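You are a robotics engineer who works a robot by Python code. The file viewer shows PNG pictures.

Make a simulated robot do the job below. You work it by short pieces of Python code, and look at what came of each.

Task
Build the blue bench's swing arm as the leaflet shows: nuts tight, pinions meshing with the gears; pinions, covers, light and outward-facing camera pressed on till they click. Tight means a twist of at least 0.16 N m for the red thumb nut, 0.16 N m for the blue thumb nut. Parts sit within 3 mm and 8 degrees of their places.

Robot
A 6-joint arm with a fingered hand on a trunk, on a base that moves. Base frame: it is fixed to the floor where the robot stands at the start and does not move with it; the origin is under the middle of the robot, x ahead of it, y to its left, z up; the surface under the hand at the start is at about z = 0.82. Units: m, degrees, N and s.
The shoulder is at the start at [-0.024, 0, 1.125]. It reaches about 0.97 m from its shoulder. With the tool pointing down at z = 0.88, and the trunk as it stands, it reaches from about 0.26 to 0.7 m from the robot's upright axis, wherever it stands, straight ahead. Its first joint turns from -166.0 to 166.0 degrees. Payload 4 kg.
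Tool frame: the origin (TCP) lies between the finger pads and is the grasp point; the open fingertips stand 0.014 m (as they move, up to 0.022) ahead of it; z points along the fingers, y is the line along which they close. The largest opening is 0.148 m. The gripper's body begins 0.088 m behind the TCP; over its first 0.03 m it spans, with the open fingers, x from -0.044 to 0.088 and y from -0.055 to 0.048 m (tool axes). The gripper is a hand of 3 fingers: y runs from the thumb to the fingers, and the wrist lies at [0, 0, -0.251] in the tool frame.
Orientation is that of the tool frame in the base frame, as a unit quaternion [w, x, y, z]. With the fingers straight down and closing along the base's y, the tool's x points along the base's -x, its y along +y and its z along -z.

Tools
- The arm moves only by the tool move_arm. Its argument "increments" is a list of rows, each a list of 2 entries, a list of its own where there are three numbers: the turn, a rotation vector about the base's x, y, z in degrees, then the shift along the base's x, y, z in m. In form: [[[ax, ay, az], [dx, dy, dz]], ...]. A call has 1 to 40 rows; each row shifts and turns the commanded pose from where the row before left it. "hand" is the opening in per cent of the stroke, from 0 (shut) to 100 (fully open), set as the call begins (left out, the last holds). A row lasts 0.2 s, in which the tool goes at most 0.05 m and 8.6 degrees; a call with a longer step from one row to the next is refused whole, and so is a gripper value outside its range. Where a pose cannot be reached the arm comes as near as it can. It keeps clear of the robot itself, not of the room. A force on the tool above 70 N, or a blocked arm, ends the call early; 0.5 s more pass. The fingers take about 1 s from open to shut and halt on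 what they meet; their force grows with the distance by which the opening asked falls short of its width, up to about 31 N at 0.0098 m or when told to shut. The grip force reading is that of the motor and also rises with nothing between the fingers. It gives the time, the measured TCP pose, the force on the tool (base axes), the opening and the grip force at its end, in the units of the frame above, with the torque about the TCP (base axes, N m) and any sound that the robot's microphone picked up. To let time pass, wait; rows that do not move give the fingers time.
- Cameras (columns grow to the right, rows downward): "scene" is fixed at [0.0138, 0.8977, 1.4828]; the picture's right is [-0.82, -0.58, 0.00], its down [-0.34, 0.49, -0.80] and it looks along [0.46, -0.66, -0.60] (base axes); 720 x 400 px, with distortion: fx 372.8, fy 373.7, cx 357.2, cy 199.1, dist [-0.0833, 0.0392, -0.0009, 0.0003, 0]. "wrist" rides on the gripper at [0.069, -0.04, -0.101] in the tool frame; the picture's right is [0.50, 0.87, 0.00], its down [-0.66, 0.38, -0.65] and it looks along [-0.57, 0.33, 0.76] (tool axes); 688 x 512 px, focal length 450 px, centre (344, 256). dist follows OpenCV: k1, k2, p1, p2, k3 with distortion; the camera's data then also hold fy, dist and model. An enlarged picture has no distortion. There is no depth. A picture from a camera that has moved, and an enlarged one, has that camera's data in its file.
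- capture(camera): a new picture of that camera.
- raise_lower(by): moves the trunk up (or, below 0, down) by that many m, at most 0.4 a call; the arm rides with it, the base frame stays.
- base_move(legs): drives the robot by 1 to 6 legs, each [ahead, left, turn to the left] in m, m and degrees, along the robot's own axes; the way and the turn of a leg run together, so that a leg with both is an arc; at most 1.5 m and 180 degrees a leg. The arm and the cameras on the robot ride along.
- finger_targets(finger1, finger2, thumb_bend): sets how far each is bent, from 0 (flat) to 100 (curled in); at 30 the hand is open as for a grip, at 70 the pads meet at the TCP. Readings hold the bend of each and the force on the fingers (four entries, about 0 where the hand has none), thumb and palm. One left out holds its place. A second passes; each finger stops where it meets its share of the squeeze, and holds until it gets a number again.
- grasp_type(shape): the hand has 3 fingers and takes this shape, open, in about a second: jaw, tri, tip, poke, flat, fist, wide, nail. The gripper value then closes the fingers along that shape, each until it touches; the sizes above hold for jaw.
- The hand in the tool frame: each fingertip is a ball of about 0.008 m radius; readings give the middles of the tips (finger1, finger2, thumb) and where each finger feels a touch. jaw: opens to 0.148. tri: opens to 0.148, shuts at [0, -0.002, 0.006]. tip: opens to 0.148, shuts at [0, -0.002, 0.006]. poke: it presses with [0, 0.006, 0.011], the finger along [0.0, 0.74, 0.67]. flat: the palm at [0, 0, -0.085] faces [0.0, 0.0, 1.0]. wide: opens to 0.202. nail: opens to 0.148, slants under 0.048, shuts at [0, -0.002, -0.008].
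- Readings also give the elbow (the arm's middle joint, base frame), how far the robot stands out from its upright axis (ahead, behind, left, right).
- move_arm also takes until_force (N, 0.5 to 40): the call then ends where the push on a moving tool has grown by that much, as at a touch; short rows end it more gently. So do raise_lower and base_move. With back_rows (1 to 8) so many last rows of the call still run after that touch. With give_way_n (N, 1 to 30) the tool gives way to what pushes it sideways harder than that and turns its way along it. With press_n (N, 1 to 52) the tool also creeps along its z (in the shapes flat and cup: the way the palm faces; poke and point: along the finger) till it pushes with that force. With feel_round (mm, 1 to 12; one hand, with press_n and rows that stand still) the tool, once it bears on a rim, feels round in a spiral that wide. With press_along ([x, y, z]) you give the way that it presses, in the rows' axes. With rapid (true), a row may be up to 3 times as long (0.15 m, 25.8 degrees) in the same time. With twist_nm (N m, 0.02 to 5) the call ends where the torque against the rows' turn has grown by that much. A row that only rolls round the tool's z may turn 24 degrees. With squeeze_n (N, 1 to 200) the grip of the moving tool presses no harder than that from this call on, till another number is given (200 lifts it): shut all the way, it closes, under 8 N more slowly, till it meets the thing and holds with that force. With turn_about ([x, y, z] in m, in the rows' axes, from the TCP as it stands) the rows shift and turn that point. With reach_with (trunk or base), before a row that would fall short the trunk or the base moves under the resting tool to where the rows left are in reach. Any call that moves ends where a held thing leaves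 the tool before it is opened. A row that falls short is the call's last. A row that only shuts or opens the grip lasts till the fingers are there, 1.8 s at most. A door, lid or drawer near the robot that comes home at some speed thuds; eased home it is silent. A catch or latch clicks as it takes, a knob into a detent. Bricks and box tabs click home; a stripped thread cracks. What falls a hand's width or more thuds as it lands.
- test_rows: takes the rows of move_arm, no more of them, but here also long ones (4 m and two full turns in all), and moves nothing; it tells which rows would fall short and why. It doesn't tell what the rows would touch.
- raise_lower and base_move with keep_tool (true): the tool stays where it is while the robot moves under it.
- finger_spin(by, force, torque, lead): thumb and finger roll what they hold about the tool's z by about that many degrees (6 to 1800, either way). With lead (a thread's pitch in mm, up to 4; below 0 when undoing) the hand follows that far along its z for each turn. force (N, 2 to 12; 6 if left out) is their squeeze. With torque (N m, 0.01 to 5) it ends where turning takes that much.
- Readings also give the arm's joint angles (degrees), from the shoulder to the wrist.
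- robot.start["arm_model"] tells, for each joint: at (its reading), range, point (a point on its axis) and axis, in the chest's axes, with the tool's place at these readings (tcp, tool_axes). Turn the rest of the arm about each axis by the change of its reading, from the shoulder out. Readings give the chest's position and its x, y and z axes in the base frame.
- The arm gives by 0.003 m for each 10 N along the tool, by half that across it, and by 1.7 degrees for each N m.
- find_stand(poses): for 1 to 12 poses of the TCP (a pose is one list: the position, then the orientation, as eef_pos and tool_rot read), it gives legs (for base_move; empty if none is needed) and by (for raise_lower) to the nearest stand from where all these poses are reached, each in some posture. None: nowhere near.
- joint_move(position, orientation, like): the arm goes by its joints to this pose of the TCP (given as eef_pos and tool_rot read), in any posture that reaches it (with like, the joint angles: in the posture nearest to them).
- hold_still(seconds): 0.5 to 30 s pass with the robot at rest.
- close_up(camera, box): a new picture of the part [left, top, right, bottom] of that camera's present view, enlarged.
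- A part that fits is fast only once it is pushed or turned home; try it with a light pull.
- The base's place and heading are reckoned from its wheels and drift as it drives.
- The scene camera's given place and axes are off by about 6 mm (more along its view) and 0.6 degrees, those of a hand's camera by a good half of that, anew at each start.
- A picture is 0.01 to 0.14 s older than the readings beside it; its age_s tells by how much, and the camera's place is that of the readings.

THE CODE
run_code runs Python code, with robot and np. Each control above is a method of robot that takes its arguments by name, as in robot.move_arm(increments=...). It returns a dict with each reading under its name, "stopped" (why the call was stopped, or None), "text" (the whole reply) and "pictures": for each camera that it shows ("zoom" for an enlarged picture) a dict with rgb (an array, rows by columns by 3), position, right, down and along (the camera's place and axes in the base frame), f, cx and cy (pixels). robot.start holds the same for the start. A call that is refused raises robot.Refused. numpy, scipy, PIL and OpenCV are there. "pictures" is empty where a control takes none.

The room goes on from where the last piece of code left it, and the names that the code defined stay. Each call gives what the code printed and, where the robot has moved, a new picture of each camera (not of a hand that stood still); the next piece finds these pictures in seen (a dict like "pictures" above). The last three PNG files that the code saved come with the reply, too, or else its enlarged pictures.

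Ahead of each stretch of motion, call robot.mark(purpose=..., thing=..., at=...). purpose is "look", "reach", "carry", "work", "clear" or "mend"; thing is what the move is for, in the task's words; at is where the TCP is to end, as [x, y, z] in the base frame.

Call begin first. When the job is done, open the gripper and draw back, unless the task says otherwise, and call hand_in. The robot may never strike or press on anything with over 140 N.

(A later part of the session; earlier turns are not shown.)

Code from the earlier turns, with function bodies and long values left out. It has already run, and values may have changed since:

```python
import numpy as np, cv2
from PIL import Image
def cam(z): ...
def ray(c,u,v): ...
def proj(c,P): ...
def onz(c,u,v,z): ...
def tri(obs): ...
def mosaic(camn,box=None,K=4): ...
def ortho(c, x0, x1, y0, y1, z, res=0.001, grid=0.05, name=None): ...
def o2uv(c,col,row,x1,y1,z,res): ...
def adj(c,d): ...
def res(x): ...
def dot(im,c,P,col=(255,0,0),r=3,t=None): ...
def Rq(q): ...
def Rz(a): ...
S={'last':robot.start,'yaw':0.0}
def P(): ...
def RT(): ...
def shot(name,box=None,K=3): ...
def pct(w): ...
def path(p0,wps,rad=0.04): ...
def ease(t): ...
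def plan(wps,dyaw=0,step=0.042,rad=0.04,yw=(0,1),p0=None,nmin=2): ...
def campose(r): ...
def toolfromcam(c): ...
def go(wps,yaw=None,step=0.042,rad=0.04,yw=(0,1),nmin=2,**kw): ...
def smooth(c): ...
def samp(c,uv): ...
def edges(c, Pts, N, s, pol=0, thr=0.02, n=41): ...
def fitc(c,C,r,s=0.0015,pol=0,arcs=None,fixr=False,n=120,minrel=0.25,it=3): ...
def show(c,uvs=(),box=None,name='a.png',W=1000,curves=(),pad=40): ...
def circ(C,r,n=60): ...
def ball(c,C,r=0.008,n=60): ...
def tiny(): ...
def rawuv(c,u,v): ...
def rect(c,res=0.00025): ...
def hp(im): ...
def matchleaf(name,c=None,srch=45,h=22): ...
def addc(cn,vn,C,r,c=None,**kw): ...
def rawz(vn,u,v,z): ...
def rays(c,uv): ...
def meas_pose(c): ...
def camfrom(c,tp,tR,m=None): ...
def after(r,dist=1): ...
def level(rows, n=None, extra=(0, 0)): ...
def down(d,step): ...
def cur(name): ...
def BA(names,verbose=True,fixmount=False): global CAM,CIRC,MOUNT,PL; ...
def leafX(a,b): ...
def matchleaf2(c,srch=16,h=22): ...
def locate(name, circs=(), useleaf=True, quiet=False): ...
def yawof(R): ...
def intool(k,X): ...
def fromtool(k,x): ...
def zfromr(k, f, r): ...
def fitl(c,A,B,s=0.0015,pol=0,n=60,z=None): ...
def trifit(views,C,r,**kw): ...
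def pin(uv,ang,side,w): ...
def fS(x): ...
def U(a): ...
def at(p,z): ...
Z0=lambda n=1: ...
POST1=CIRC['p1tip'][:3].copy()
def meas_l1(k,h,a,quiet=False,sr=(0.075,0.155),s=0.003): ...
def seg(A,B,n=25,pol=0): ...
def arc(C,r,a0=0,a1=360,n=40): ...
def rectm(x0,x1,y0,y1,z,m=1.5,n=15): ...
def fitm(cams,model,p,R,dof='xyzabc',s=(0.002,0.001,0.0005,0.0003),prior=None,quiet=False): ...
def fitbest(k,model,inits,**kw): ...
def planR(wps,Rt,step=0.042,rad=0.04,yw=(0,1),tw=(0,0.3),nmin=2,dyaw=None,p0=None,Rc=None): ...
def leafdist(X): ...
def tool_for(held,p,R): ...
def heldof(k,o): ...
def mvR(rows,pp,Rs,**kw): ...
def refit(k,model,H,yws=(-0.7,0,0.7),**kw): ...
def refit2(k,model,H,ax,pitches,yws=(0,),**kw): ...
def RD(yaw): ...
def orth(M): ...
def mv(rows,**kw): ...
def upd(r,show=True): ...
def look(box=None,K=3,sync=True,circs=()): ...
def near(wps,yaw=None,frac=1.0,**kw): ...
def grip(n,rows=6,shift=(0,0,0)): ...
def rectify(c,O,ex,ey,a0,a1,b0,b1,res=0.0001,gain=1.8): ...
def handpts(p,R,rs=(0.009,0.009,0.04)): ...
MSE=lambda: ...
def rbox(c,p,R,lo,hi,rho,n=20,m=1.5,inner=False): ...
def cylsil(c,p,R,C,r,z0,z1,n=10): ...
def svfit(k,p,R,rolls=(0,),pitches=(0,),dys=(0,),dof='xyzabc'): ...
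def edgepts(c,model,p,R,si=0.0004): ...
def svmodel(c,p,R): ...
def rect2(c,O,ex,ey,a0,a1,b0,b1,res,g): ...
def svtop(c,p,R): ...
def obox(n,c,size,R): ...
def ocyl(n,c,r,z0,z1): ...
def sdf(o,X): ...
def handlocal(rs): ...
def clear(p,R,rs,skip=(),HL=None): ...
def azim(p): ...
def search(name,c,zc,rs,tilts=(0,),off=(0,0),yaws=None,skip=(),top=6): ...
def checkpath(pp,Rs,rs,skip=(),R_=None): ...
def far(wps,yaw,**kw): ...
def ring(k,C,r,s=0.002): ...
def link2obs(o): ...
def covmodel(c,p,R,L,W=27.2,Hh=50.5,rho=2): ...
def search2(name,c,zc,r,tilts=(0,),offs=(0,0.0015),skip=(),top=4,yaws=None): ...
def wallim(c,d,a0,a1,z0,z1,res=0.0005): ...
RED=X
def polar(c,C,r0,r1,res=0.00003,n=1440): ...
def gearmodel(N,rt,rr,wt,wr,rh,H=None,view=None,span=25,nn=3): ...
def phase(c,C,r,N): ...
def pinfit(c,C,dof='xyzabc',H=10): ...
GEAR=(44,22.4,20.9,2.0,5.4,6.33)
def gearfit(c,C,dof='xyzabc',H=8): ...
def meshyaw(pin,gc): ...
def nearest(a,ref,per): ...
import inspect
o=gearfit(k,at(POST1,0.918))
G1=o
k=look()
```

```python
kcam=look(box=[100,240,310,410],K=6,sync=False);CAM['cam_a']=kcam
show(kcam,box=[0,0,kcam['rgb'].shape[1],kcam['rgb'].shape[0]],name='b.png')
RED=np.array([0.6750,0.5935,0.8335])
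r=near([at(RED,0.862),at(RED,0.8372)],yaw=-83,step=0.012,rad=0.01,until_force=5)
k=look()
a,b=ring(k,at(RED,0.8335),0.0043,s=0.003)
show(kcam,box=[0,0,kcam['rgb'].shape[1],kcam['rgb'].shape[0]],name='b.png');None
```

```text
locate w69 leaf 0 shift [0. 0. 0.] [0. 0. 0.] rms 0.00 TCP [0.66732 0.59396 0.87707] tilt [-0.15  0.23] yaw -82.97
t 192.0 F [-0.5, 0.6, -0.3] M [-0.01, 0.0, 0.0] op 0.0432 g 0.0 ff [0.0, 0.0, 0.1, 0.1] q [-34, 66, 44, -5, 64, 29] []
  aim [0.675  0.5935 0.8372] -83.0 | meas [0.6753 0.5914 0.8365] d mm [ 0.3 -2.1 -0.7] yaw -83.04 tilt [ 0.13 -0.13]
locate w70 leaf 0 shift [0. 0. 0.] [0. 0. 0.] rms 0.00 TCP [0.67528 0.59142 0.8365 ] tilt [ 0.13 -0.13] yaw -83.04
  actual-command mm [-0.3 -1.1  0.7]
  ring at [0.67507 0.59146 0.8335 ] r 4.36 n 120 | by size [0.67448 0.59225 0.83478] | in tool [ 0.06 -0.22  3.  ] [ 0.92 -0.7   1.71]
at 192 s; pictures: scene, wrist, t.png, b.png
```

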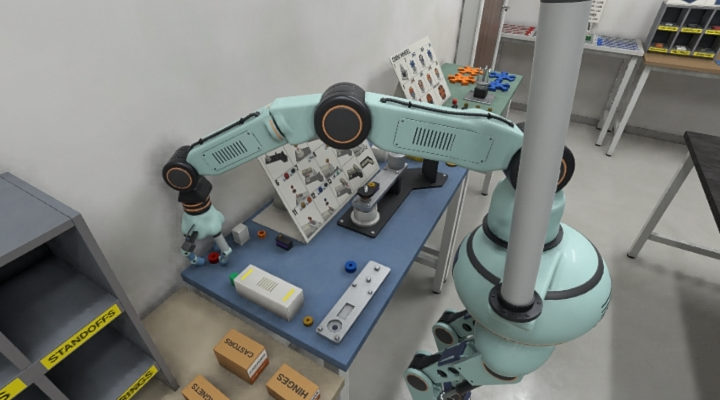

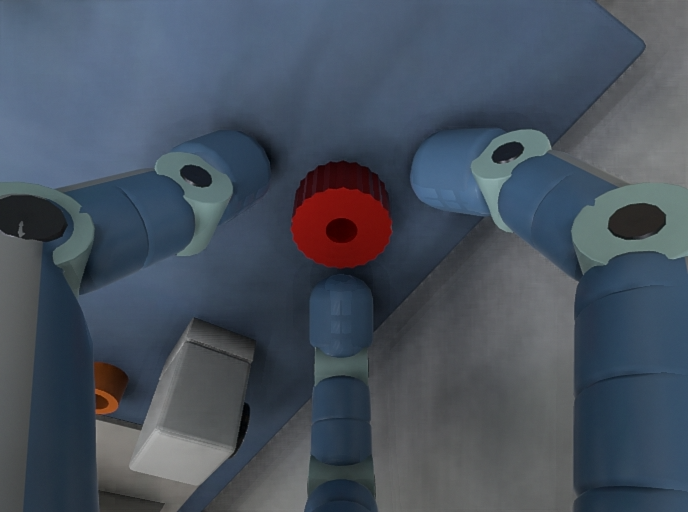

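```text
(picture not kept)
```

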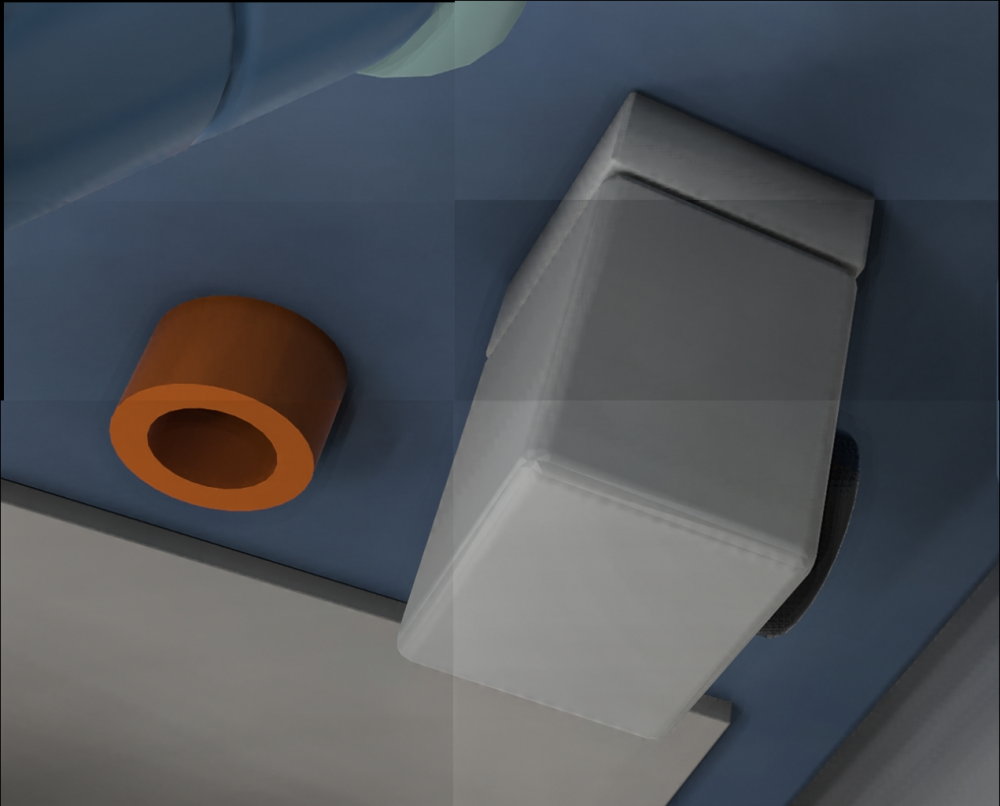

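```python
kk=look(box=[80,290,290,500],K=6,sync=False);CAM['cam_b']=kk
r=grip(10)
k=look(box=[230,120,460,330],K=4)
a,b=ring(k,at(RED,0.8335)+[0,-0.002,0],0.0043,s=0.003)
```

```text
locate w71 leaf 0 shift [0. 0. 0.] [0. 0. 0.] rms 0.00 TCP [0.67528 0.59142 0.8365 ] tilt [ 0.13 -0.13] yaw -83.04
t 194.0 F [-0.3, -1.0, 0.1] M [-0.01, -0.01, 0.01] op 0.0216 g 10.2 ff [9.7, 9.7, 9.4, 0.0] q [-34, 66, 44, -5, 64, 29] ['mean force: [-0.08, -0.08, 0.24]']
  aim [0.6753 0.5914 0.8365] -83.04 | meas [0.6751 0.5917 0.8361] d mm [-0.1  0.3 -0.3] yaw -83.03 tilt [ 0.13 -0.13]
  tips [[0.0177, 0.0102, 0.006], [-0.0166, 0.0102, 0.0057], [0.0004, -0.0167, 0.0049]] [[0.0112, 0.0075, 0.006], [-0.0126, 0.0077, 0.0061], [0.0004, -0.0121, 0.006]]
locate w72 leaf 0 shift [0. 0. 0.] [0. 0. 0.] rms 0.00 TCP [0.67514 0.59168 0.83615] tilt [ 0.13 -0.13] yaw -83.03
  actual-command mm [-0.4 -0.5  0.2]
  ring at [0.6779  0.59136 0.8335 ] r 4.43 n 120 | by size [0.67649 0.59317 0.83638] | in tool [-0.65  2.69  2.66] [ 1.31  1.52 -0.23]
at 194 s; pictures: scene, wrist, t.png
```

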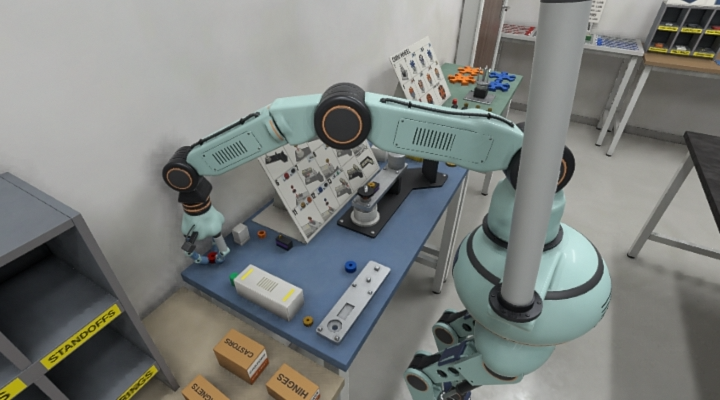

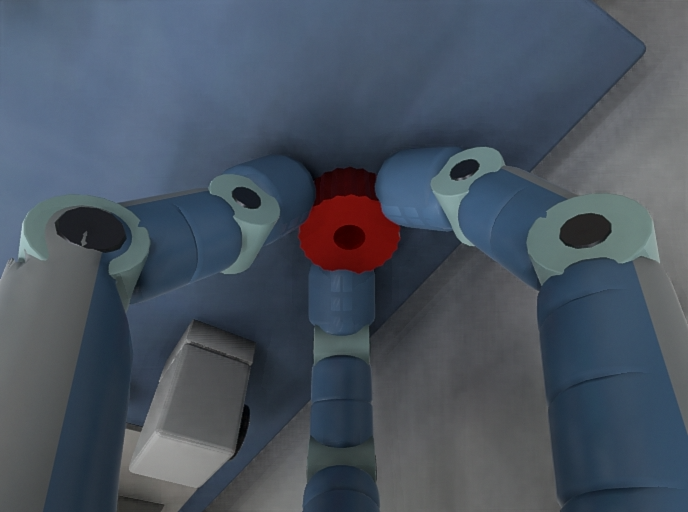

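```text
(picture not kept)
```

```python
k70=CAM['w70']
im=ortho(k70,0.657,0.693,0.5735,0.6095,0.8335,res=0.00005,grid=0.005)
im=np.clip(im*2.0,0,255).astype(np.uint8);Image.fromarray(im).save('a.png')
k=look(box=[280,150,420,290],K=6,sync=False)
im=show(k,box=[0,0,k['rgb'].shape[1],k['rgb'].shape[0]],name=None);Image.fromarray(np.clip(im*2.0,0,255).astype(np.uint8)).save('b.png')
im=ortho(k70,0.657,0.693,0.5735,0.6095,0.8335,res=0.00005,grid=0.005)
im=np.clip(im*2.0,0,255).astype(np.uint8);Image.fromarray(im).save('a.png')
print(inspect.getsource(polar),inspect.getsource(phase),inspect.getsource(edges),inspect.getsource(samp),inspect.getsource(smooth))
```

```text
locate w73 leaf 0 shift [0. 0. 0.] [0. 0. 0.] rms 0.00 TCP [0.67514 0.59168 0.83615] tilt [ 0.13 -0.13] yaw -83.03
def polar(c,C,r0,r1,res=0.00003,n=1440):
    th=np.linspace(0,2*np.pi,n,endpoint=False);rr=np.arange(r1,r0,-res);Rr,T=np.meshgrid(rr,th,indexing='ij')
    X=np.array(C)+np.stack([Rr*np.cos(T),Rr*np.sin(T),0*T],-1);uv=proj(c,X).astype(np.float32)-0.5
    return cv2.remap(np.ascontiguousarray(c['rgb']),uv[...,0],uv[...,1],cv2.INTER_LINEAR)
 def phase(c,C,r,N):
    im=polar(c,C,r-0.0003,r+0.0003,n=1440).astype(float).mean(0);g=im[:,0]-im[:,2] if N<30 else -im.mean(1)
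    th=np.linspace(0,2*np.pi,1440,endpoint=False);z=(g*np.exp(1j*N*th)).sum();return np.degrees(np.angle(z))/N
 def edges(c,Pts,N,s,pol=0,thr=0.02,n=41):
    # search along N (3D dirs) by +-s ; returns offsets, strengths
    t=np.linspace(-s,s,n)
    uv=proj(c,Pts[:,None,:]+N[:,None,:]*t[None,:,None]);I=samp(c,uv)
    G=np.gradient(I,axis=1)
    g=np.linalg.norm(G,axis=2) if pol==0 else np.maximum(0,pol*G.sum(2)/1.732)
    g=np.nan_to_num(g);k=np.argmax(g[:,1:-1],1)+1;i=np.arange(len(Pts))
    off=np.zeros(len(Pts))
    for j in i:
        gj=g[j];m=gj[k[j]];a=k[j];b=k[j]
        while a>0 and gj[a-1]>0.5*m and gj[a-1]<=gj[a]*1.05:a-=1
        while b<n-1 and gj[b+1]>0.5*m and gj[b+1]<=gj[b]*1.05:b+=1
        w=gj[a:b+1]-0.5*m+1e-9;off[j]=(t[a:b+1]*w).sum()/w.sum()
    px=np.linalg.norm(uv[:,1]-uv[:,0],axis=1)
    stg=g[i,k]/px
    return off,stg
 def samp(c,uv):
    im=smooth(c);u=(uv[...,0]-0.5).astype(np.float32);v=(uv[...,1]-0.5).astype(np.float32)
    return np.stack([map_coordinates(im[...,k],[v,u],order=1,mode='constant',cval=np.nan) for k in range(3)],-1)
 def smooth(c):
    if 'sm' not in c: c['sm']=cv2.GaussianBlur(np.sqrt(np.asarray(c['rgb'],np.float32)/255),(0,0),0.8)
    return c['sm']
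at 194 s; pictures: t.png, b.png, a.png
```

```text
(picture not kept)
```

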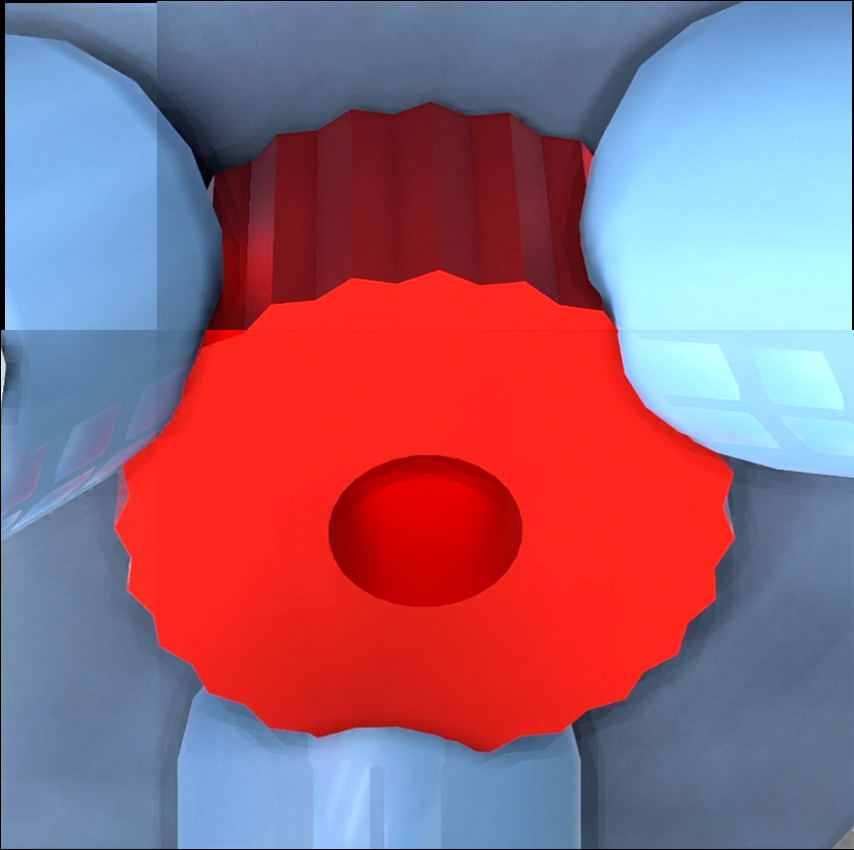

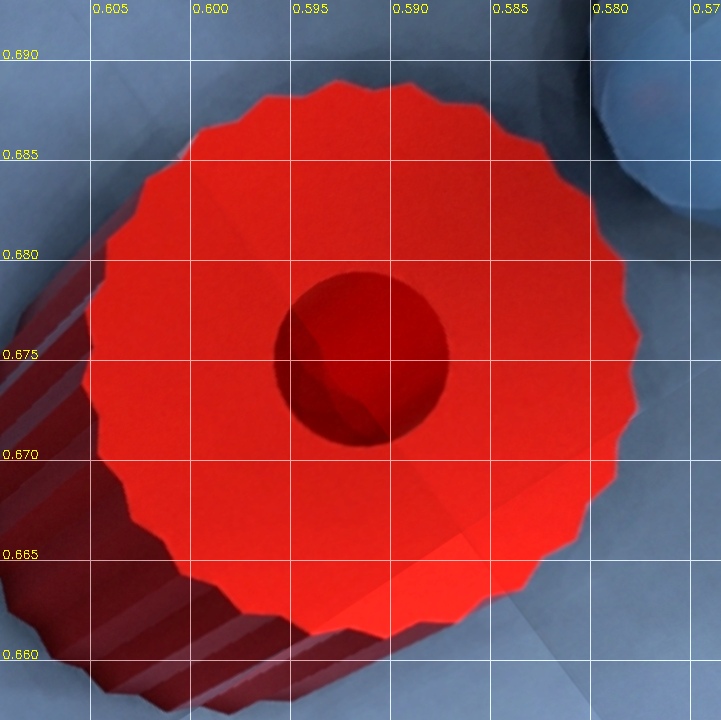

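```python
def nutmodel(rt=14.0,rr=13.45,rh=4.35,H=None,view=None,span=28,N=24):
    m=[arc([0,0,0],rh,n=60)];pt=lambda r,a,z=0:[r*np.cos(np.radians(a)),r*np.sin(np.radians(a)),z];Ps=[];Ts=[]
    def add(A,B,n=4,f=0.22):
        A=np.array(A,float);B=np.array(B,float);s=seg(A+(B-A)*f,B-(B-A)*f,n);Ps.append(s[0]);Ts.append(s[1])
    for i in range(N):
        a=360/N*i;add(pt(rr,a-180/N),pt(rt,a));add(pt(rt,a),pt(rr,a+180/N))
    m.append((np.vstack(Ps),np.vstack(Ts)))
    if H:
        Ps=[];Ts=[]
        for i in range(N):
            a=360/N*i
            if abs((a-view+180)%360-180)<span:
                add(pt(rr,a-180/N,-H),pt(rt,a,-H),6);add(pt(rt,a,-H),pt(rr,a+180/N,-H),6);add(pt(rt,a,0),pt(rt,a,-H),12,0.1)
        m.append((np.vstack(Ps),np.vstack(Ts)))
    return m
NUT=[14.0,13.45,4.35];NH=14
def nutfit(c,C,dof='xyzabc',H=None,s=0.003,hole=True):
    H=NH if H is None else H
    C=fitc(c,C,NUT[2]*1e-3,s=s)['C'] if hole else np.array(C);best=None
    for ph in np.arange(0,15,2.5):
        for dz in (0,-0.002,0.002):
            Cc=onz(c,*proj(c,C),C[2]+dz)
            o=fitm(c,nutmodel(*NUT),Cc,Rz(ph),dof='xyzc',s=(0.0006,0.0003,0.0002),quiet=True)
            if best is None or len(o['uv'])>len(best['uv']):best=o
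    o=fitm(c,nutmodel(*NUT),best['p'],best['R'],dof=dof,s=(0.0006,0.0004,0.0002),quiet=True);v=np.degrees(np.arctan2(*(c['p']-C)[1::-1]))-o['yaw']
    o=fitm(c,nutmodel(*NUT,H=H,view=v),o['p'],o['R'],dof=dof,s=(0.0005,0.0003,0.00015));print(o['res'],'in tool',(intool(c,o['p'])*1e3).round(2),'axis in tool',np.degrees(c['TR'].T@o['R'][:,2])[:2].round(2));return o
o=nutfit(CAM['w71'] if False else k70,[0.675,0.5915,0.8335])
o=nutfit(k,[0.677,0.5915,0.8345])
show(k,[o['uv']],curves=[],name='a.png')
```

```text
fit p [0.6751 0.5914 0.8334] yaw 5.02 zaxis deg [-0.14  0.07] inl 324 / 324 rms 0.020 sd [0.04 0.06 0.1  2.78 2.92 2.51]
{0: (60, -0.01), 1: (192, 0.0), 2: (72, 0.0)} in tool [ 0.01 -0.19  3.1 ] axis in tool [-0.06 -0.02]
fit p [0.67728 0.59216 0.83477] yaw 5.00 zaxis deg [0.7 0.5] inl 320 / 348 rms 0.028 sd [0.04 0.06 0.09 2.94 2.87 2.36]
{0: (60, -0.02), 1: (164, 0.0), 2: (96, 0.0)} in tool [0.22 2.17 1.38] axis in tool [0.27 0.87]
at 194 s; pictures: a.png
```

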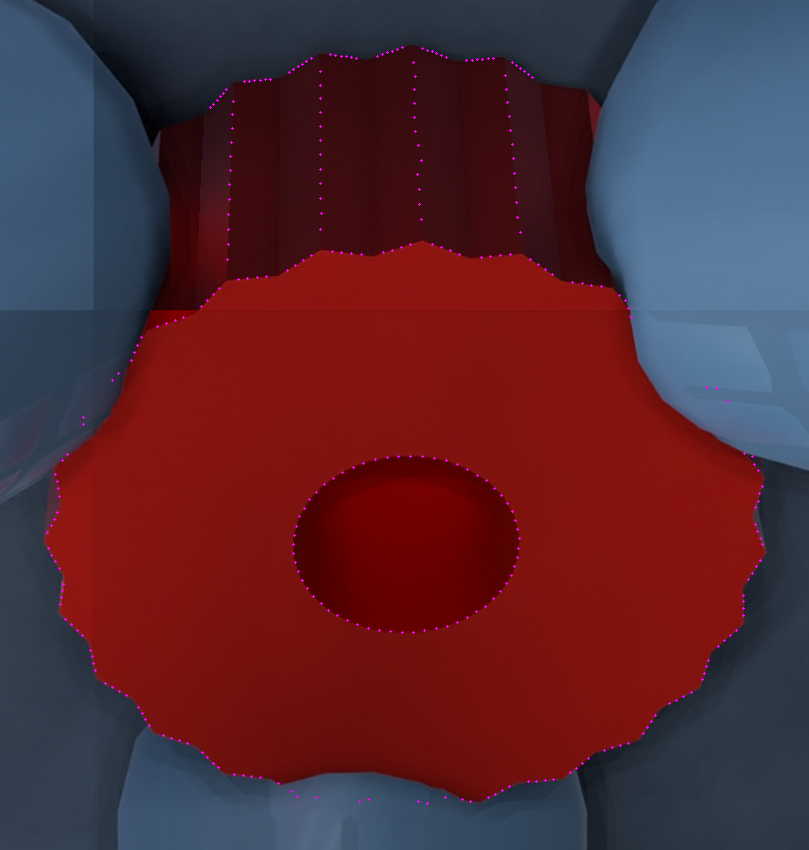

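```python
H=heldof(k,o);print(H['p'])
POST1xy=np.array([0.4664,0.23955])
pt,Rt=tool_for(H,at(POST1xy,0.9346+0.014+0.006),Rz(o['yaw']+30))
print(pt,yawof(Rt),np.degrees(Rt[:2,2]))
robot.mark(purpose='carry',thing='red thumb nut',at=[float(x) for x in pt-[0,0,0.012]])
r=far([at(S['cmd'],0.89)-[0.003,0,0],[0.60,0.545,0.95],[0.50,0.42,0.975],at(pt,0.975)+[0,0.02,0],pt],yawof(Rt),Rt=Rt,rs=0.021,skip=('red','post1'),need=0.005,rad=0.03)
k=look()
o=nutfit(k,fromtool(k,H['p']))
print(o['p']-at(POST1xy,0))
```

```text
[0.00022161 0.00217191 0.0013815 ]
[0.46478506 0.23804934 0.95594715] -53.03630658234242 [0.53565313 0.74152184]
  path clearance ((0.0106, 'wall', 'body'), 1) of 17 rows; end (0.0214, 'gear1', 'f2')
t 197.9 F [-0.3, -0.8, 0.0] M [-0.01, 0.02, -0.01] op 0.0213 g 9.9 ff [9.8, 9.5, 8.7, 0.0] q [-5, 9, 131, 0, 32, -32] []
  aim [0.4648 0.238  0.9559] -53.04 | meas [0.4629 0.2374 0.9556] d mm [-1.9 -0.7 -0.4] yaw -52.82 tilt [0.55 0.63]
locate w74 leaf 115 shift [ 0.57  0.22 -0.81] [ 0.11  0.   -0.03] rms 0.29 TCP [0.46343 0.23758 0.95478] tilt [0.55 0.74] yaw -52.85
  actual-command mm [-1.4 -0.5 -1.2]
fit p [0.4652  0.23888 0.95321] yaw 4.35 zaxis deg [-0.58 -0.51] inl 343 / 348 rms 0.038 sd [0.07 0.03 0.11 3.5  2.67 2.58]
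{0: (60, -0.02), 1: (187, 0.0), 2: (96, -0.0)} in tool [-0.04  2.17  1.61] axis in tool [0.21 0.11]
[-1.20458662e-03 -6.69343893e-04  9.53208058e-01]
at 198 s; pictures: scene, wrist, t.png
```

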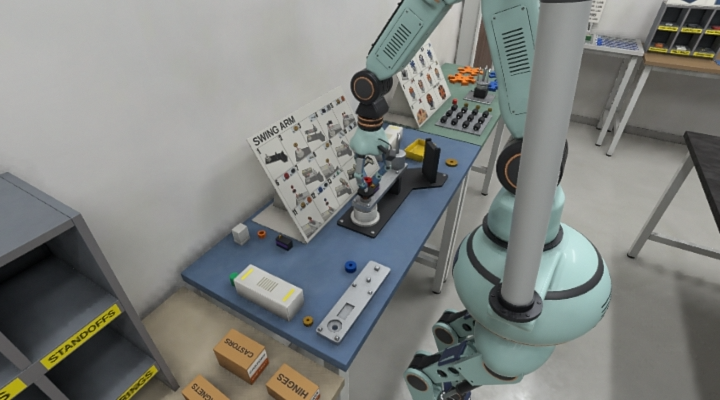

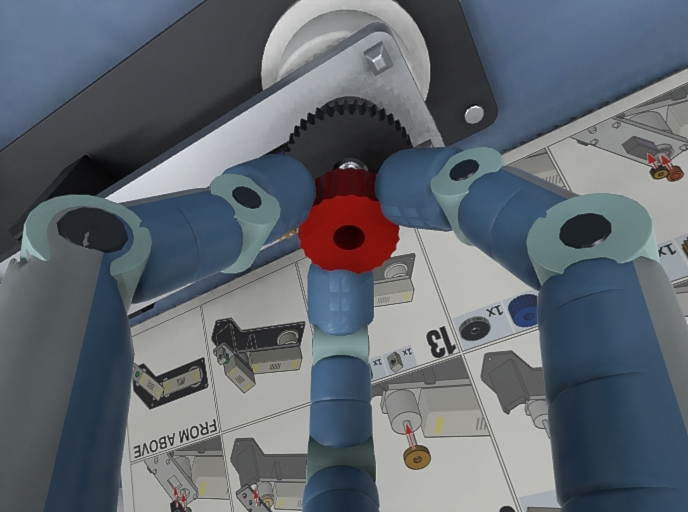

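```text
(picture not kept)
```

```python
vv=np.degrees(np.arctan2(*(k['p']-G1['p'])[1::-1]))-G1['yaw']
og=fitm(k,gearmodel(*GEAR,H=8,view=vv,span=40),G1['p'],G1['R'],dof='xyz',s=(0.001,0.0005,0.0003,0.0002))
H=heldof(k,o)
pt,Rt=tool_for(H,at(POST1xy,0.9346+0.014+0.001),Rz(o['yaw']))
print((pt-k['Tp'])*1e3)
show(k,[og['uv']],name='a.png',pad=100);None
```

```text
fit p [0.46609 0.23954 0.91912] yaw 4.66 zaxis deg [0.1 0.1] inl 394 / 610 rms 0.057 sd [0.08 0.03 0.17]
[ 1.22068885  0.68352469 -3.57872242]
at 198 s; pictures: a.png
```

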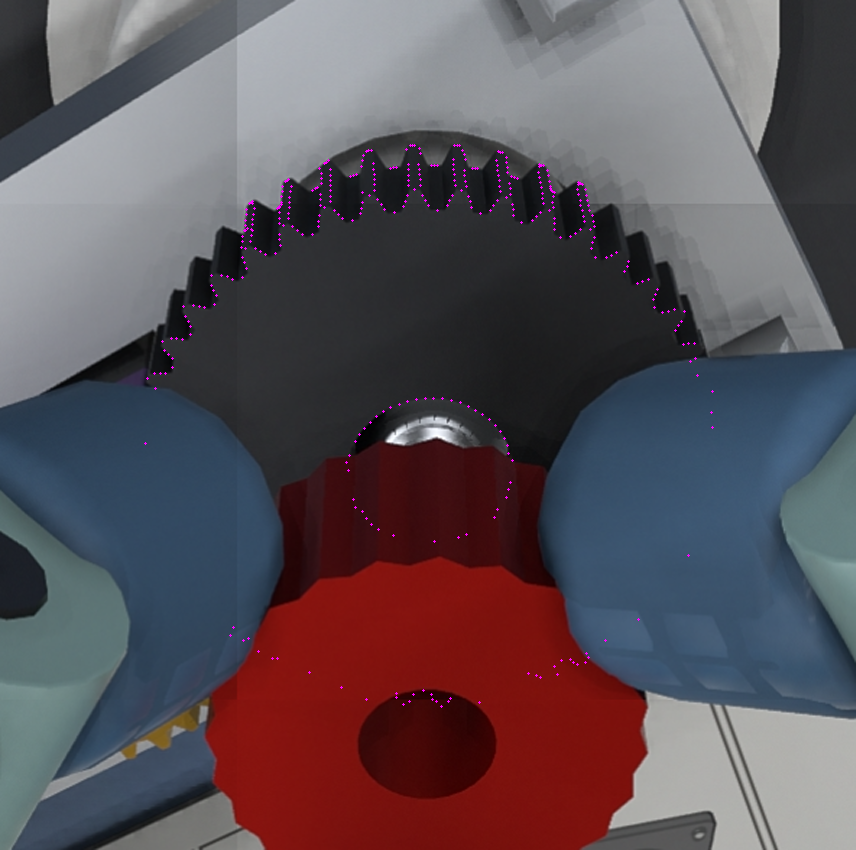

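```python
tgt=k['Tp']+(pt-k['Tp'])*[0.7,0.7,1]
r=near([tgt],Rt=Rt,step=0.003,post=down(0.016,0.002),until_force=3)
k=look()
o=nutfit(k,fromtool(k,H['p']))
print(o['p']-at(POST1xy,0))
```

```text
t 199.5 F [-2.3, 0.9, -0.7] M [0.04, 0.0, 0.01] op 0.0213 g 10.4 ff [10.6, 8.8, 8.9, 0.1] q [-6, 10, 130, -1, 33, -31] ["stopped in row 6: the force on the tool changed by as much as was asked; the commanded pose now lies on the row's line, as far along as the tool got"]
  aim [0.4643 0.2381 0.9352] -52.85 | meas [0.4663 0.2386 0.949 ] d mm [ 2.   0.5 13.7] yaw -52.73 tilt [-0.17  0.24]
locate w75 leaf 99 shift [ 0.03 -0.82 -0.52] [ 0.02 -0.01 -0.12] rms 0.25 TCP [0.46631 0.23775 0.94843] tilt [-0.16  0.26] yaw -52.85
  actual-command mm [ 0.  -0.8 -0.5]
fit p [0.46781 0.23911 0.94682] yaw 4.64 zaxis deg [ 0.41 -0.36] inl 339 / 348 rms 0.040 sd [0.08 0.04 0.12 3.58 2.72 2.57]
{0: (60, -0.02), 1: (183, 0.0), 2: (96, -0.0)} in tool [0.17 2.02 1.61] axis in tool [-0.23  0.14]
[ 1.41115025e-03 -4.43594661e-04  9.46820275e-01]
at 200 s; pictures: scene, wrist, t.png
```

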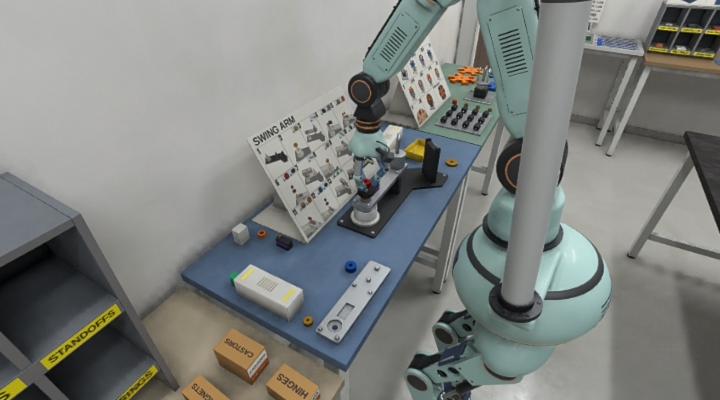

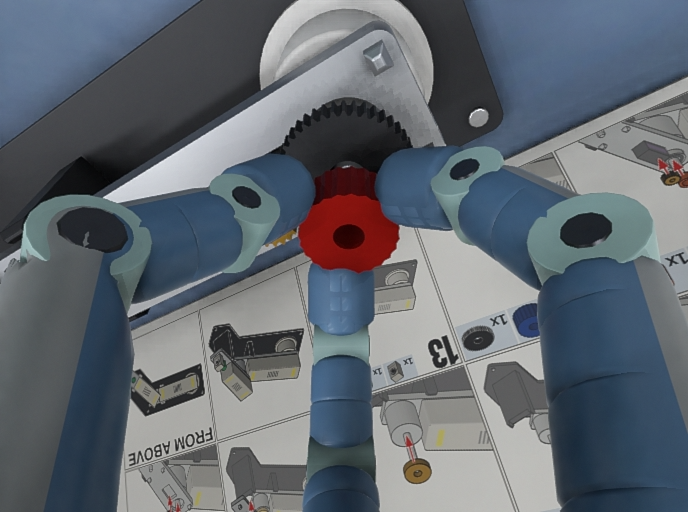

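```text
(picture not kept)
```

```python
r=mv([[[0,0,0],[-0.0009,0.0003,-0.0005]]]+down(0.014,0.002),until_force=4)
k=look()
o=nutfit(k,fromtool(k,H['p']))
print(o['p']-at(POST1xy,0))
```

```text
t 201.5 F [-0.6, -0.3, 0.8] M [-0.02, -0.02, 0.02] op 0.0217 g 10.2 ff [10.7, 9.9, 8.9, 0.0] q [-6, 11, 130, -1, 31, -30] ["stopped in row 7: the force on the tool changed by as much as was asked; the commanded pose now lies on the row's line, as far along as the tool got"]
  aim [0.4654 0.238  0.9339] -52.85 | meas [0.4654 0.2379 0.9387] d mm [ 0.  -0.1  4.8] yaw -52.89 tilt [-0.09  0.27]
locate w76 leaf 94 shift [-0.02  0.11  0.36] [-0.06  0.01  0.03] rms 0.26 TCP [0.46541 0.23803 0.93905] tilt [-0.1   0.22] yaw -52.85
  actual-command mm [-0.   0.1  0.4]
fit p [0.46689 0.23946 0.93789] yaw 4.39 zaxis deg [ 0.13 -0.1 ] inl 340 / 348 rms 0.039 sd [0.07 0.03 0.11 3.43 2.49 2.75]
{0: (60, -0.03), 1: (184, 0.0), 2: (96, -0.0)} in tool [0.24 2.05 1.16] axis in tool [0.07 0.09]
[ 4.91337468e-04 -8.58880556e-05  9.37887101e-01]
at 201 s; pictures: scene, wrist, t.png
```

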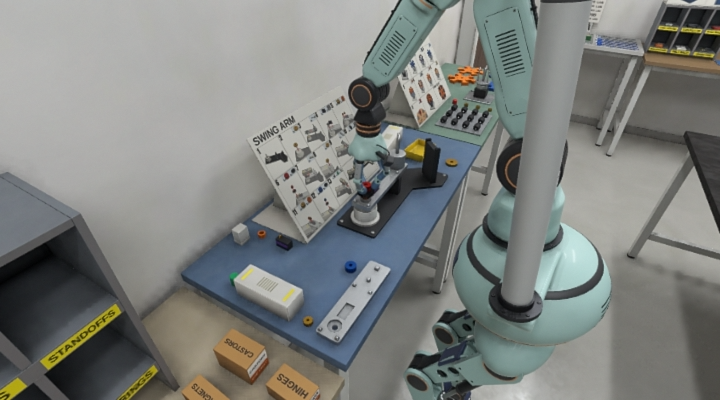

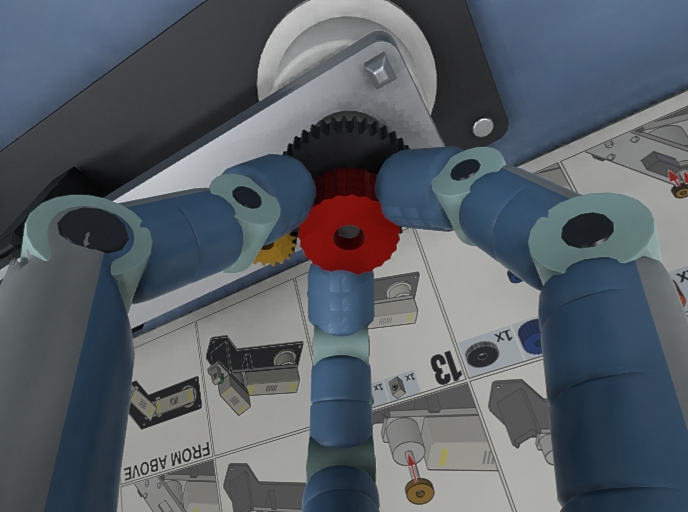

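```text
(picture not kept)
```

```python
robot.mark(purpose='work',thing='red thumb nut',at=[0.4666,0.2395,0.934])
d=at(np.array([0.4666,0.2395]),0)-at(k['Tp'],0);print(d)
r=mv([[[0,0,0],[float(d[0]*0.8),float(d[1]*0.8),-0.0003]]]+Z0(1))
r=robot.finger_spin(by=360,force=8,torque=0.22,lead=1.25)
print(r['text'])
```

```text
[0.00119144 0.00147047 0.        ]
t 201.9 F [-3.7, -2.4, 2.8] M [0.0, 0.05, 0.02] op 0.0217 g 10.0 ff [10.0, 9.4, 10.9, 0.0] q [-6, 12, 130, -1, 31, -30] []
  aim [0.4664 0.2392 0.9387] -52.85 | meas [0.4657 0.2382 0.9386] d mm [-0.6 -1.  -0.2] yaw -52.88 tilt [-0.15  0.21]
t: 220.7
eef_pos: [0.4682, 0.2404, 0.9382]
tool_rot: [-0.005, 0.895, -0.445, -0.002]
wrist_force: [-0.6, 0.0, -0.3]
mean force: [0.36, -0.42, -0.58]
moment: [-0.03, 0.01, -0.02]
opening: 0.0309
gripper_force: 0.1
shape: tip
bend: [62.0, 62.0, 62.0]
finger forces: [0.1, 0.0, 0.0, 0.0, 0.0, 0.0]
fingertips: [[0.0197, 0.012, 0.0064], [-0.0195, 0.0122, 0.0051], [-0.0004, -0.0249, 0.0061]]
joint angles: [-5.7, 11.7, 0.0, 130.0, -0.3, 30.5, 149.1]
elbow: [0.2584, 0.2144, 1.4664]
trunk travel left (down, up): [-0.275, 0.042]
robot x, y, heading: [0.1237, 0.2011, 0.3]
stands out: [0.444, 0.278, 0.335, 0.26]
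chest position: [0.0705, 0.2, 1.1298]
chest axes: [[0.9912, 0.0051, -0.1322], [-0.0052, 1.0, 0.0], [0.1322, 0.0007, 0.9912]]
fingers rolled: 360.0
strokes: 3
at 221 s; pictures: scene, wrist
```

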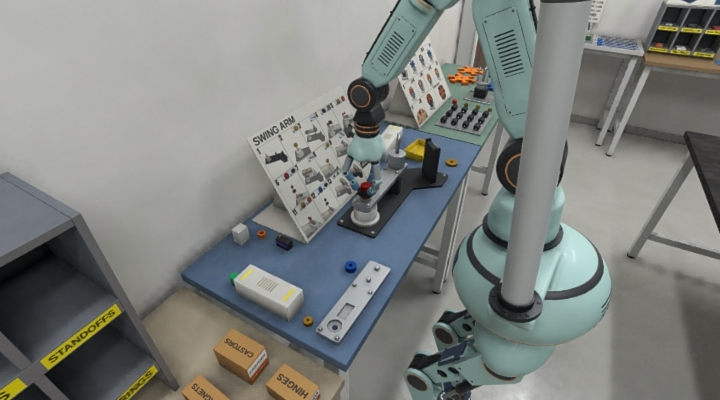

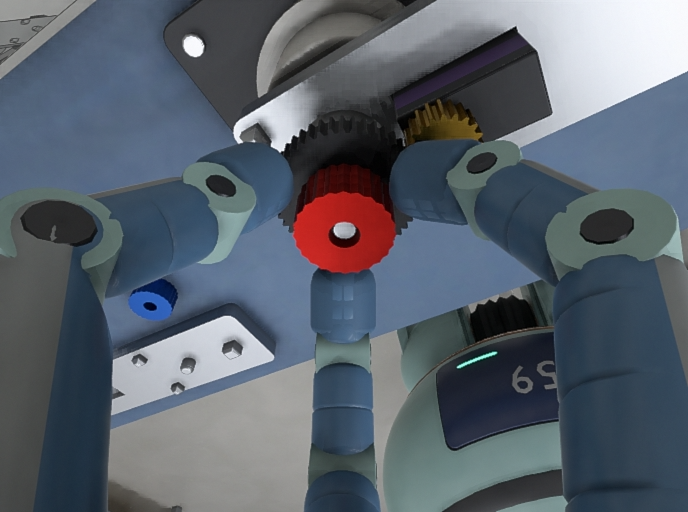

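```python
def resync(r,yaw):
    S['cyaw']=yaw;after(r,1);S['tc']=S['cmd'].copy();S['tR']=S['Rm'].copy()
resync(r,-233)
k=look()
o=nutfit(k,[0.4668,0.2395,0.9366])
og=fitbest(k,gearmodel(*GEAR,H=8,view=np.degrees(np.arctan2(*(k['p']-G1['p'])[1::-1]))-G1['yaw'],span=40),[(G1['p']+(o['p']-G1['p'])*[1,1,0],Rz(G1['yaw']+a)) for a in (-3,-1.5,0,1.5,3)],dof='xyzc',s=(0.001,0.0005,0.0003))
print('gap',(o['p'][2]-0.014-og['p'][2])*1e3)
show(k,[o['uv'],og['uv']],name='a.png');None
```

```text
t 220.7 F [-0.6, 0.0, -0.3] M [-0.03, 0.01, -0.02] op 0.0309 g 0.1 ff [0.1, 0.0, 0.0, 0.0] q [-6, 12, 130, 0, 30, 149] ['mean force: [0.36, -0.42, -0.58]', 'fingers rolled: 360.0', 'strokes: 3']
  aim [0.4662 0.2389 0.9387] -233 | meas [0.4666 0.2398 0.9379] d mm [ 0.4  0.9 -0.8] yaw -232.90 tilt [0.12 0.64]
locate w77 leaf 0 shift [0. 0. 0.] [0. 0. 0.] rms 0.00 TCP [0.46659 0.2398  0.93785] tilt [0.12 0.64] yaw -232.90
  actual-command mm [0. 0. 0.]
fit p [0.46882 0.23808 0.93788] yaw -1.28 zaxis deg [-1.05  0.83] inl 214 / 348 rms 0.071 sd [0.13 0.07 0.23 7.45 5.6  5.59]
{0: (32, 0.02), 1: (101, 0.03), 2: (81, -0.03)} in tool [ 2.72 -0.74 -0.05] axis in tool [-1.74 -0.15]
fit p [0.46915 0.2381  0.91995] yaw 6.55 zaxis deg [0. 0.] inl 200 / 632 rms 0.085 sd [0.13 0.07 0.27 2.03]
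gap 3.93655993664932
at 221 s; pictures: t.png, a.png
```

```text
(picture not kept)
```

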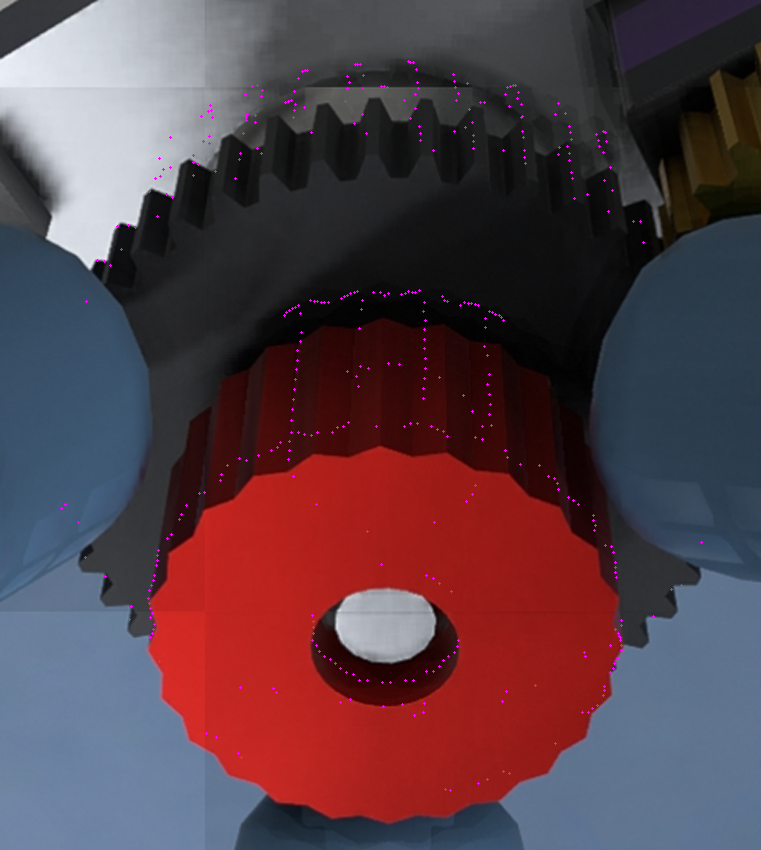

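```python
def px(x,y):
    b,s=show.last;return b[0]+x/s,b[1]+y/s
C0=onz(k,*px(385,648),0.9366)
o=nutfit(k,C0,hole=False)
og=fitbest(k,gearmodel(*GEAR,H=8,view=np.degrees(np.arctan2(*(k['p']-G1['p'])[1::-1]))-G1['yaw'],span=40),[(at(o['p'],z_),Rz(G1['yaw']+a)) for a in (-3,-1.5,0,1.5,3) for z_ in (0.918,0.9192,0.9204)],dof='xyzc',s=(0.001,0.0005,0.0003))
print('gap',(o['p'][2]-0.014-og['p'][2])*1e3)
show(k,[o['uv'],og['uv']],name='a.png');None
```

```text
fit p [0.46687 0.23902 0.93734] yaw 8.02 zaxis deg [-0.03 -0.09] inl 323 / 324 rms 0.032 sd [0.08 0.04 0.13 4.11 2.93 3.27]
{0: (59, -0.02), 1: (192, 0.0), 2: (72, -0.01)} in tool [0.79 0.25 0.5 ] axis in tool [-0.39 -0.41]
fit p [0.46683 0.23877 0.91935] yaw 4.67 zaxis deg [0. 0.] inl 342 / 632 rms 0.051 sd [0.06 0.04 0.13 1.35]
gap 3.9913499454485857
at 221 s; pictures: a.png
```

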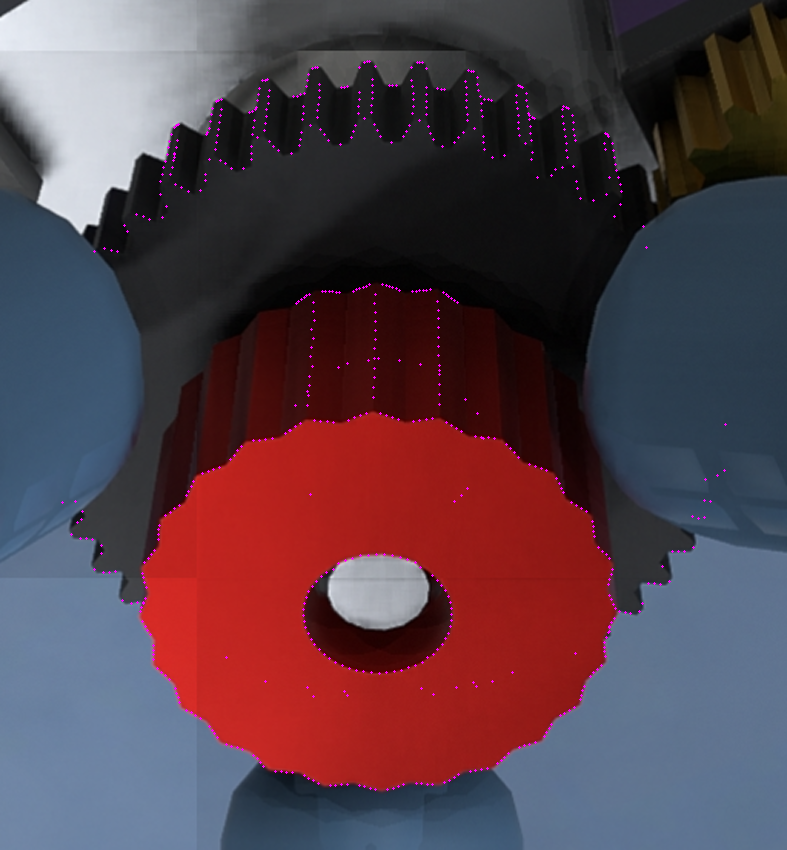

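```python
def rollrows(deg,dz=0,mx=23.5,shift=(0,0)):
    n=int(np.ceil(abs(deg)/mx))+1;w=np.ones(n);w[0]=w[-1]=0.5;w/=w.sum();ax=-S['Rm'][:,2]
    return [[[float(x) for x in ax*deg*q],[float(shift[0]*q),float(shift[1]*q),float(dz*q)]] for q in w]
def rollrowsz(deg,dz=0,mx=23.5,shift=(0,0)):
    n=int(np.ceil(abs(deg)/mx))+1;w=np.ones(n);w[0]=w[-1]=0.5;w/=w.sum()
    return [[[0,0,float(deg*q)],[float(shift[0]*q),float(shift[1]*q),float(dz*q)]] for q in w]
rows=rollrowsz(300,0.002)
print(robot.test_rows(increments=rows)['text'])
r=mv(Z0(1)+rows,hand=pct(0.037))
k=look(box=[200,60,490,300])
def nutgap(k,zn,C=None,GG=None):
    GG=G1 if GG is None else GG;C=POST1xy if C is None else C
    mg=gearmodel(*GEAR,H=8,view=np.degrees(np.arctan2(*(k['p']-GG['p'])[1::-1]))-GG['yaw'],span=40)
    best=None
    for dx in (-0.0012,0,0.0012):
        for dy in (-0.0012,0,0.0012):
            for ph in (0,5,10):
                o=fitm(k,nutmodel(*NUT),at(C,zn)+[dx,dy,0],Rz(ph),dof='xyzc',s=(0.001,0.0005,0.0002),quiet=True)
                if best is None or len(o['uv'])>len(best['uv']):best=o
    o=nutfit(k,best['p'],hole=False)
    og=fitbest(k,mg,[(at(o['p'],o['p'][2]-(zn-GG['p'][2])+z_),Rz(GG['yaw']+a)) for a in (-3,-1.5,0,1.5,3) for z_ in (-0.0012,0,0.0012)],dof='xyzc',s=(0.001,0.0005,0.0003))
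    print('GAP mm',round((o['p'][2]-0.014-og['p'][2])*1e3,2));show(k,[o['uv'],og['uv']],name='a.png',W=600);return o,og
o,og=nutgap(k,0.9372)
```

```text
every row is in reach
fingertips at the last pose, as now bent (base frame): [[0.448, 0.226, 0.934], [0.464, 0.263, 0.936], [0.489, 0.231, 0.935]]
t 224.4 F [0.5, -0.3, -0.7] M [0.02, -0.02, -0.06] op 0.0365 g 0.1 ff [0.0, 0.1, 0.0, 0.1] q [-6, 11, 130, -1, 31, -150] []
  aim [0.4666 0.2398 0.9399] 67.1 | meas [0.4657 0.2411 0.9411] d mm [-0.9  1.3  1.2] yaw 67.35 tilt [0.44 0.27]
locate w78 leaf 0 shift [0. 0. 0.] [0. 0. 0.] rms 0.00 TCP [0.46568 0.24109 0.94106] tilt [0.44 0.27] yaw 67.35
  actual-command mm [-0.9  1.3  1.2]
fit p [0.46588 0.23959 0.93689] yaw 8.22 zaxis deg [-0.13  0.01] inl 348 / 348 rms 0.029 sd [0.02 0.07 0.1  2.42 3.25 2.5 ]
{0: (60, -0.03), 1: (192, 0.0), 2: (96, 0.0)} in tool [ 1.33 -0.75  4.16] axis in tool [-0.37 -0.18]
fit p [0.46566 0.23897 0.91923] yaw 4.78 zaxis deg [0. 0.] inl 320 / 632 rms 0.055 sd [0.03 0.07 0.13 1.24]
GAP mm 3.67
at 224 s; pictures: scene, wrist, t.png, a.png
```

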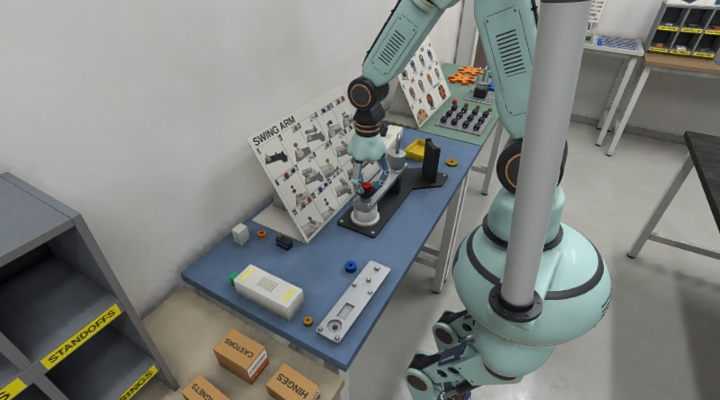

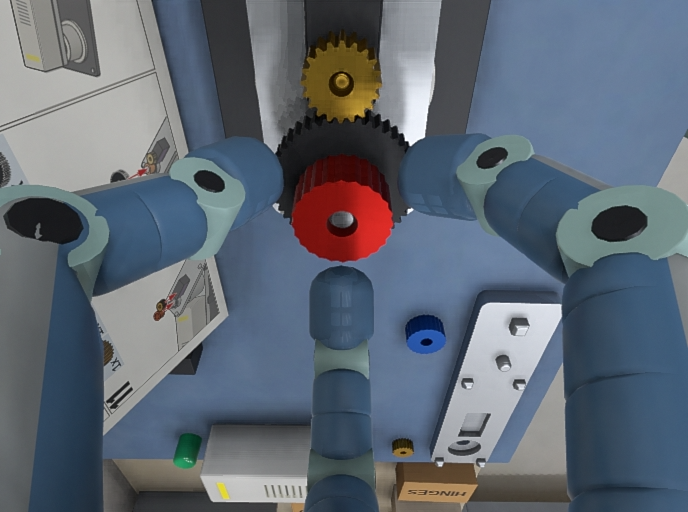

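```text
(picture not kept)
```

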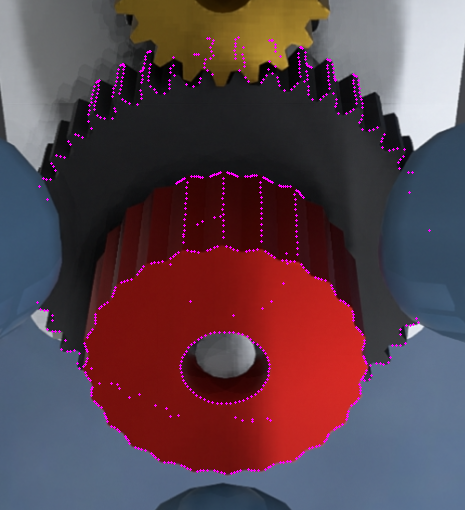

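```python
r=grip(8,rows=4,shift=(0.0002,-0.001,-0.0008))
r=mv(rollrowsz(-300,-0.001),twist_nm=0.08)
k=look(box=[200,60,490,300])
o,og=nutgap(k,0.936)
```

```text
t 225.6 F [1.9, -1.4, 0.9] M [-0.04, 0.01, 0.04] op 0.0212 g 7.9 ff [6.7, 6.1, 8.3, 0.0] q [-6, 11, 130, -1, 30, -150] ['mean force: [0.57, -0.85, 0.27]']
  aim [0.4659 0.2401 0.9403] 67.35 | meas [0.4677 0.2388 0.9392] d mm [ 1.8 -1.3 -1.1] yaw 67.14 tilt [0.45 0.2 ]
  tips [[0.0175, 0.0099, 0.0056], [-0.0172, 0.0098, 0.0047], [0.0, -0.0179, 0.006]] [[0.0127, 0.0081, 0.0051], [-0.0125, 0.0067, 0.0051], [-0.0014, -0.0115, 0.0062]]
t 228.9 F [-0.2, 0.8, 0.4] M [0.0, 0.0, 0.03] op 0.0211 g 5.8 ff [5.7, 6.4, 7.8, 0.0] q [-6, 12, 130, 0, 31, 149] []
  aim [0.4664 0.2397 0.9389] -232.71 | meas [0.4674 0.238  0.9378] d mm [ 1.  -1.7 -1.1] yaw -233.28 tilt [-0.06  0.58]
locate w79 leaf 0 shift [0. 0. 0.] [0. 0. 0.] rms 0.00 TCP [0.46743 0.23797 0.93782] tilt [-0.06  0.58] yaw -233.28
  actual-command mm [ 0.9 -1.2 -0.6]
fit p [0.46702 0.23802 0.93562] yaw 8.04 zaxis deg [-0.23 -0.01] inl 340 / 348 rms 0.039 sd [0.07 0.03 0.11 3.5  2.89 2.8 ]
{0: (59, 0.01), 1: (185, 0.0), 2: (96, -0.0)} in tool [-0.26  0.31  2.2 ] axis in tool [-0.63 -0.11]
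fit p [0.46704 0.23773 0.91876] yaw 4.72 zaxis deg [0. 0.] inl 320 / 632 rms 0.055 sd [0.07 0.05 0.15 1.64]
GAP mm 2.86
at 229 s; pictures: scene, wrist, t.png, a.png
```

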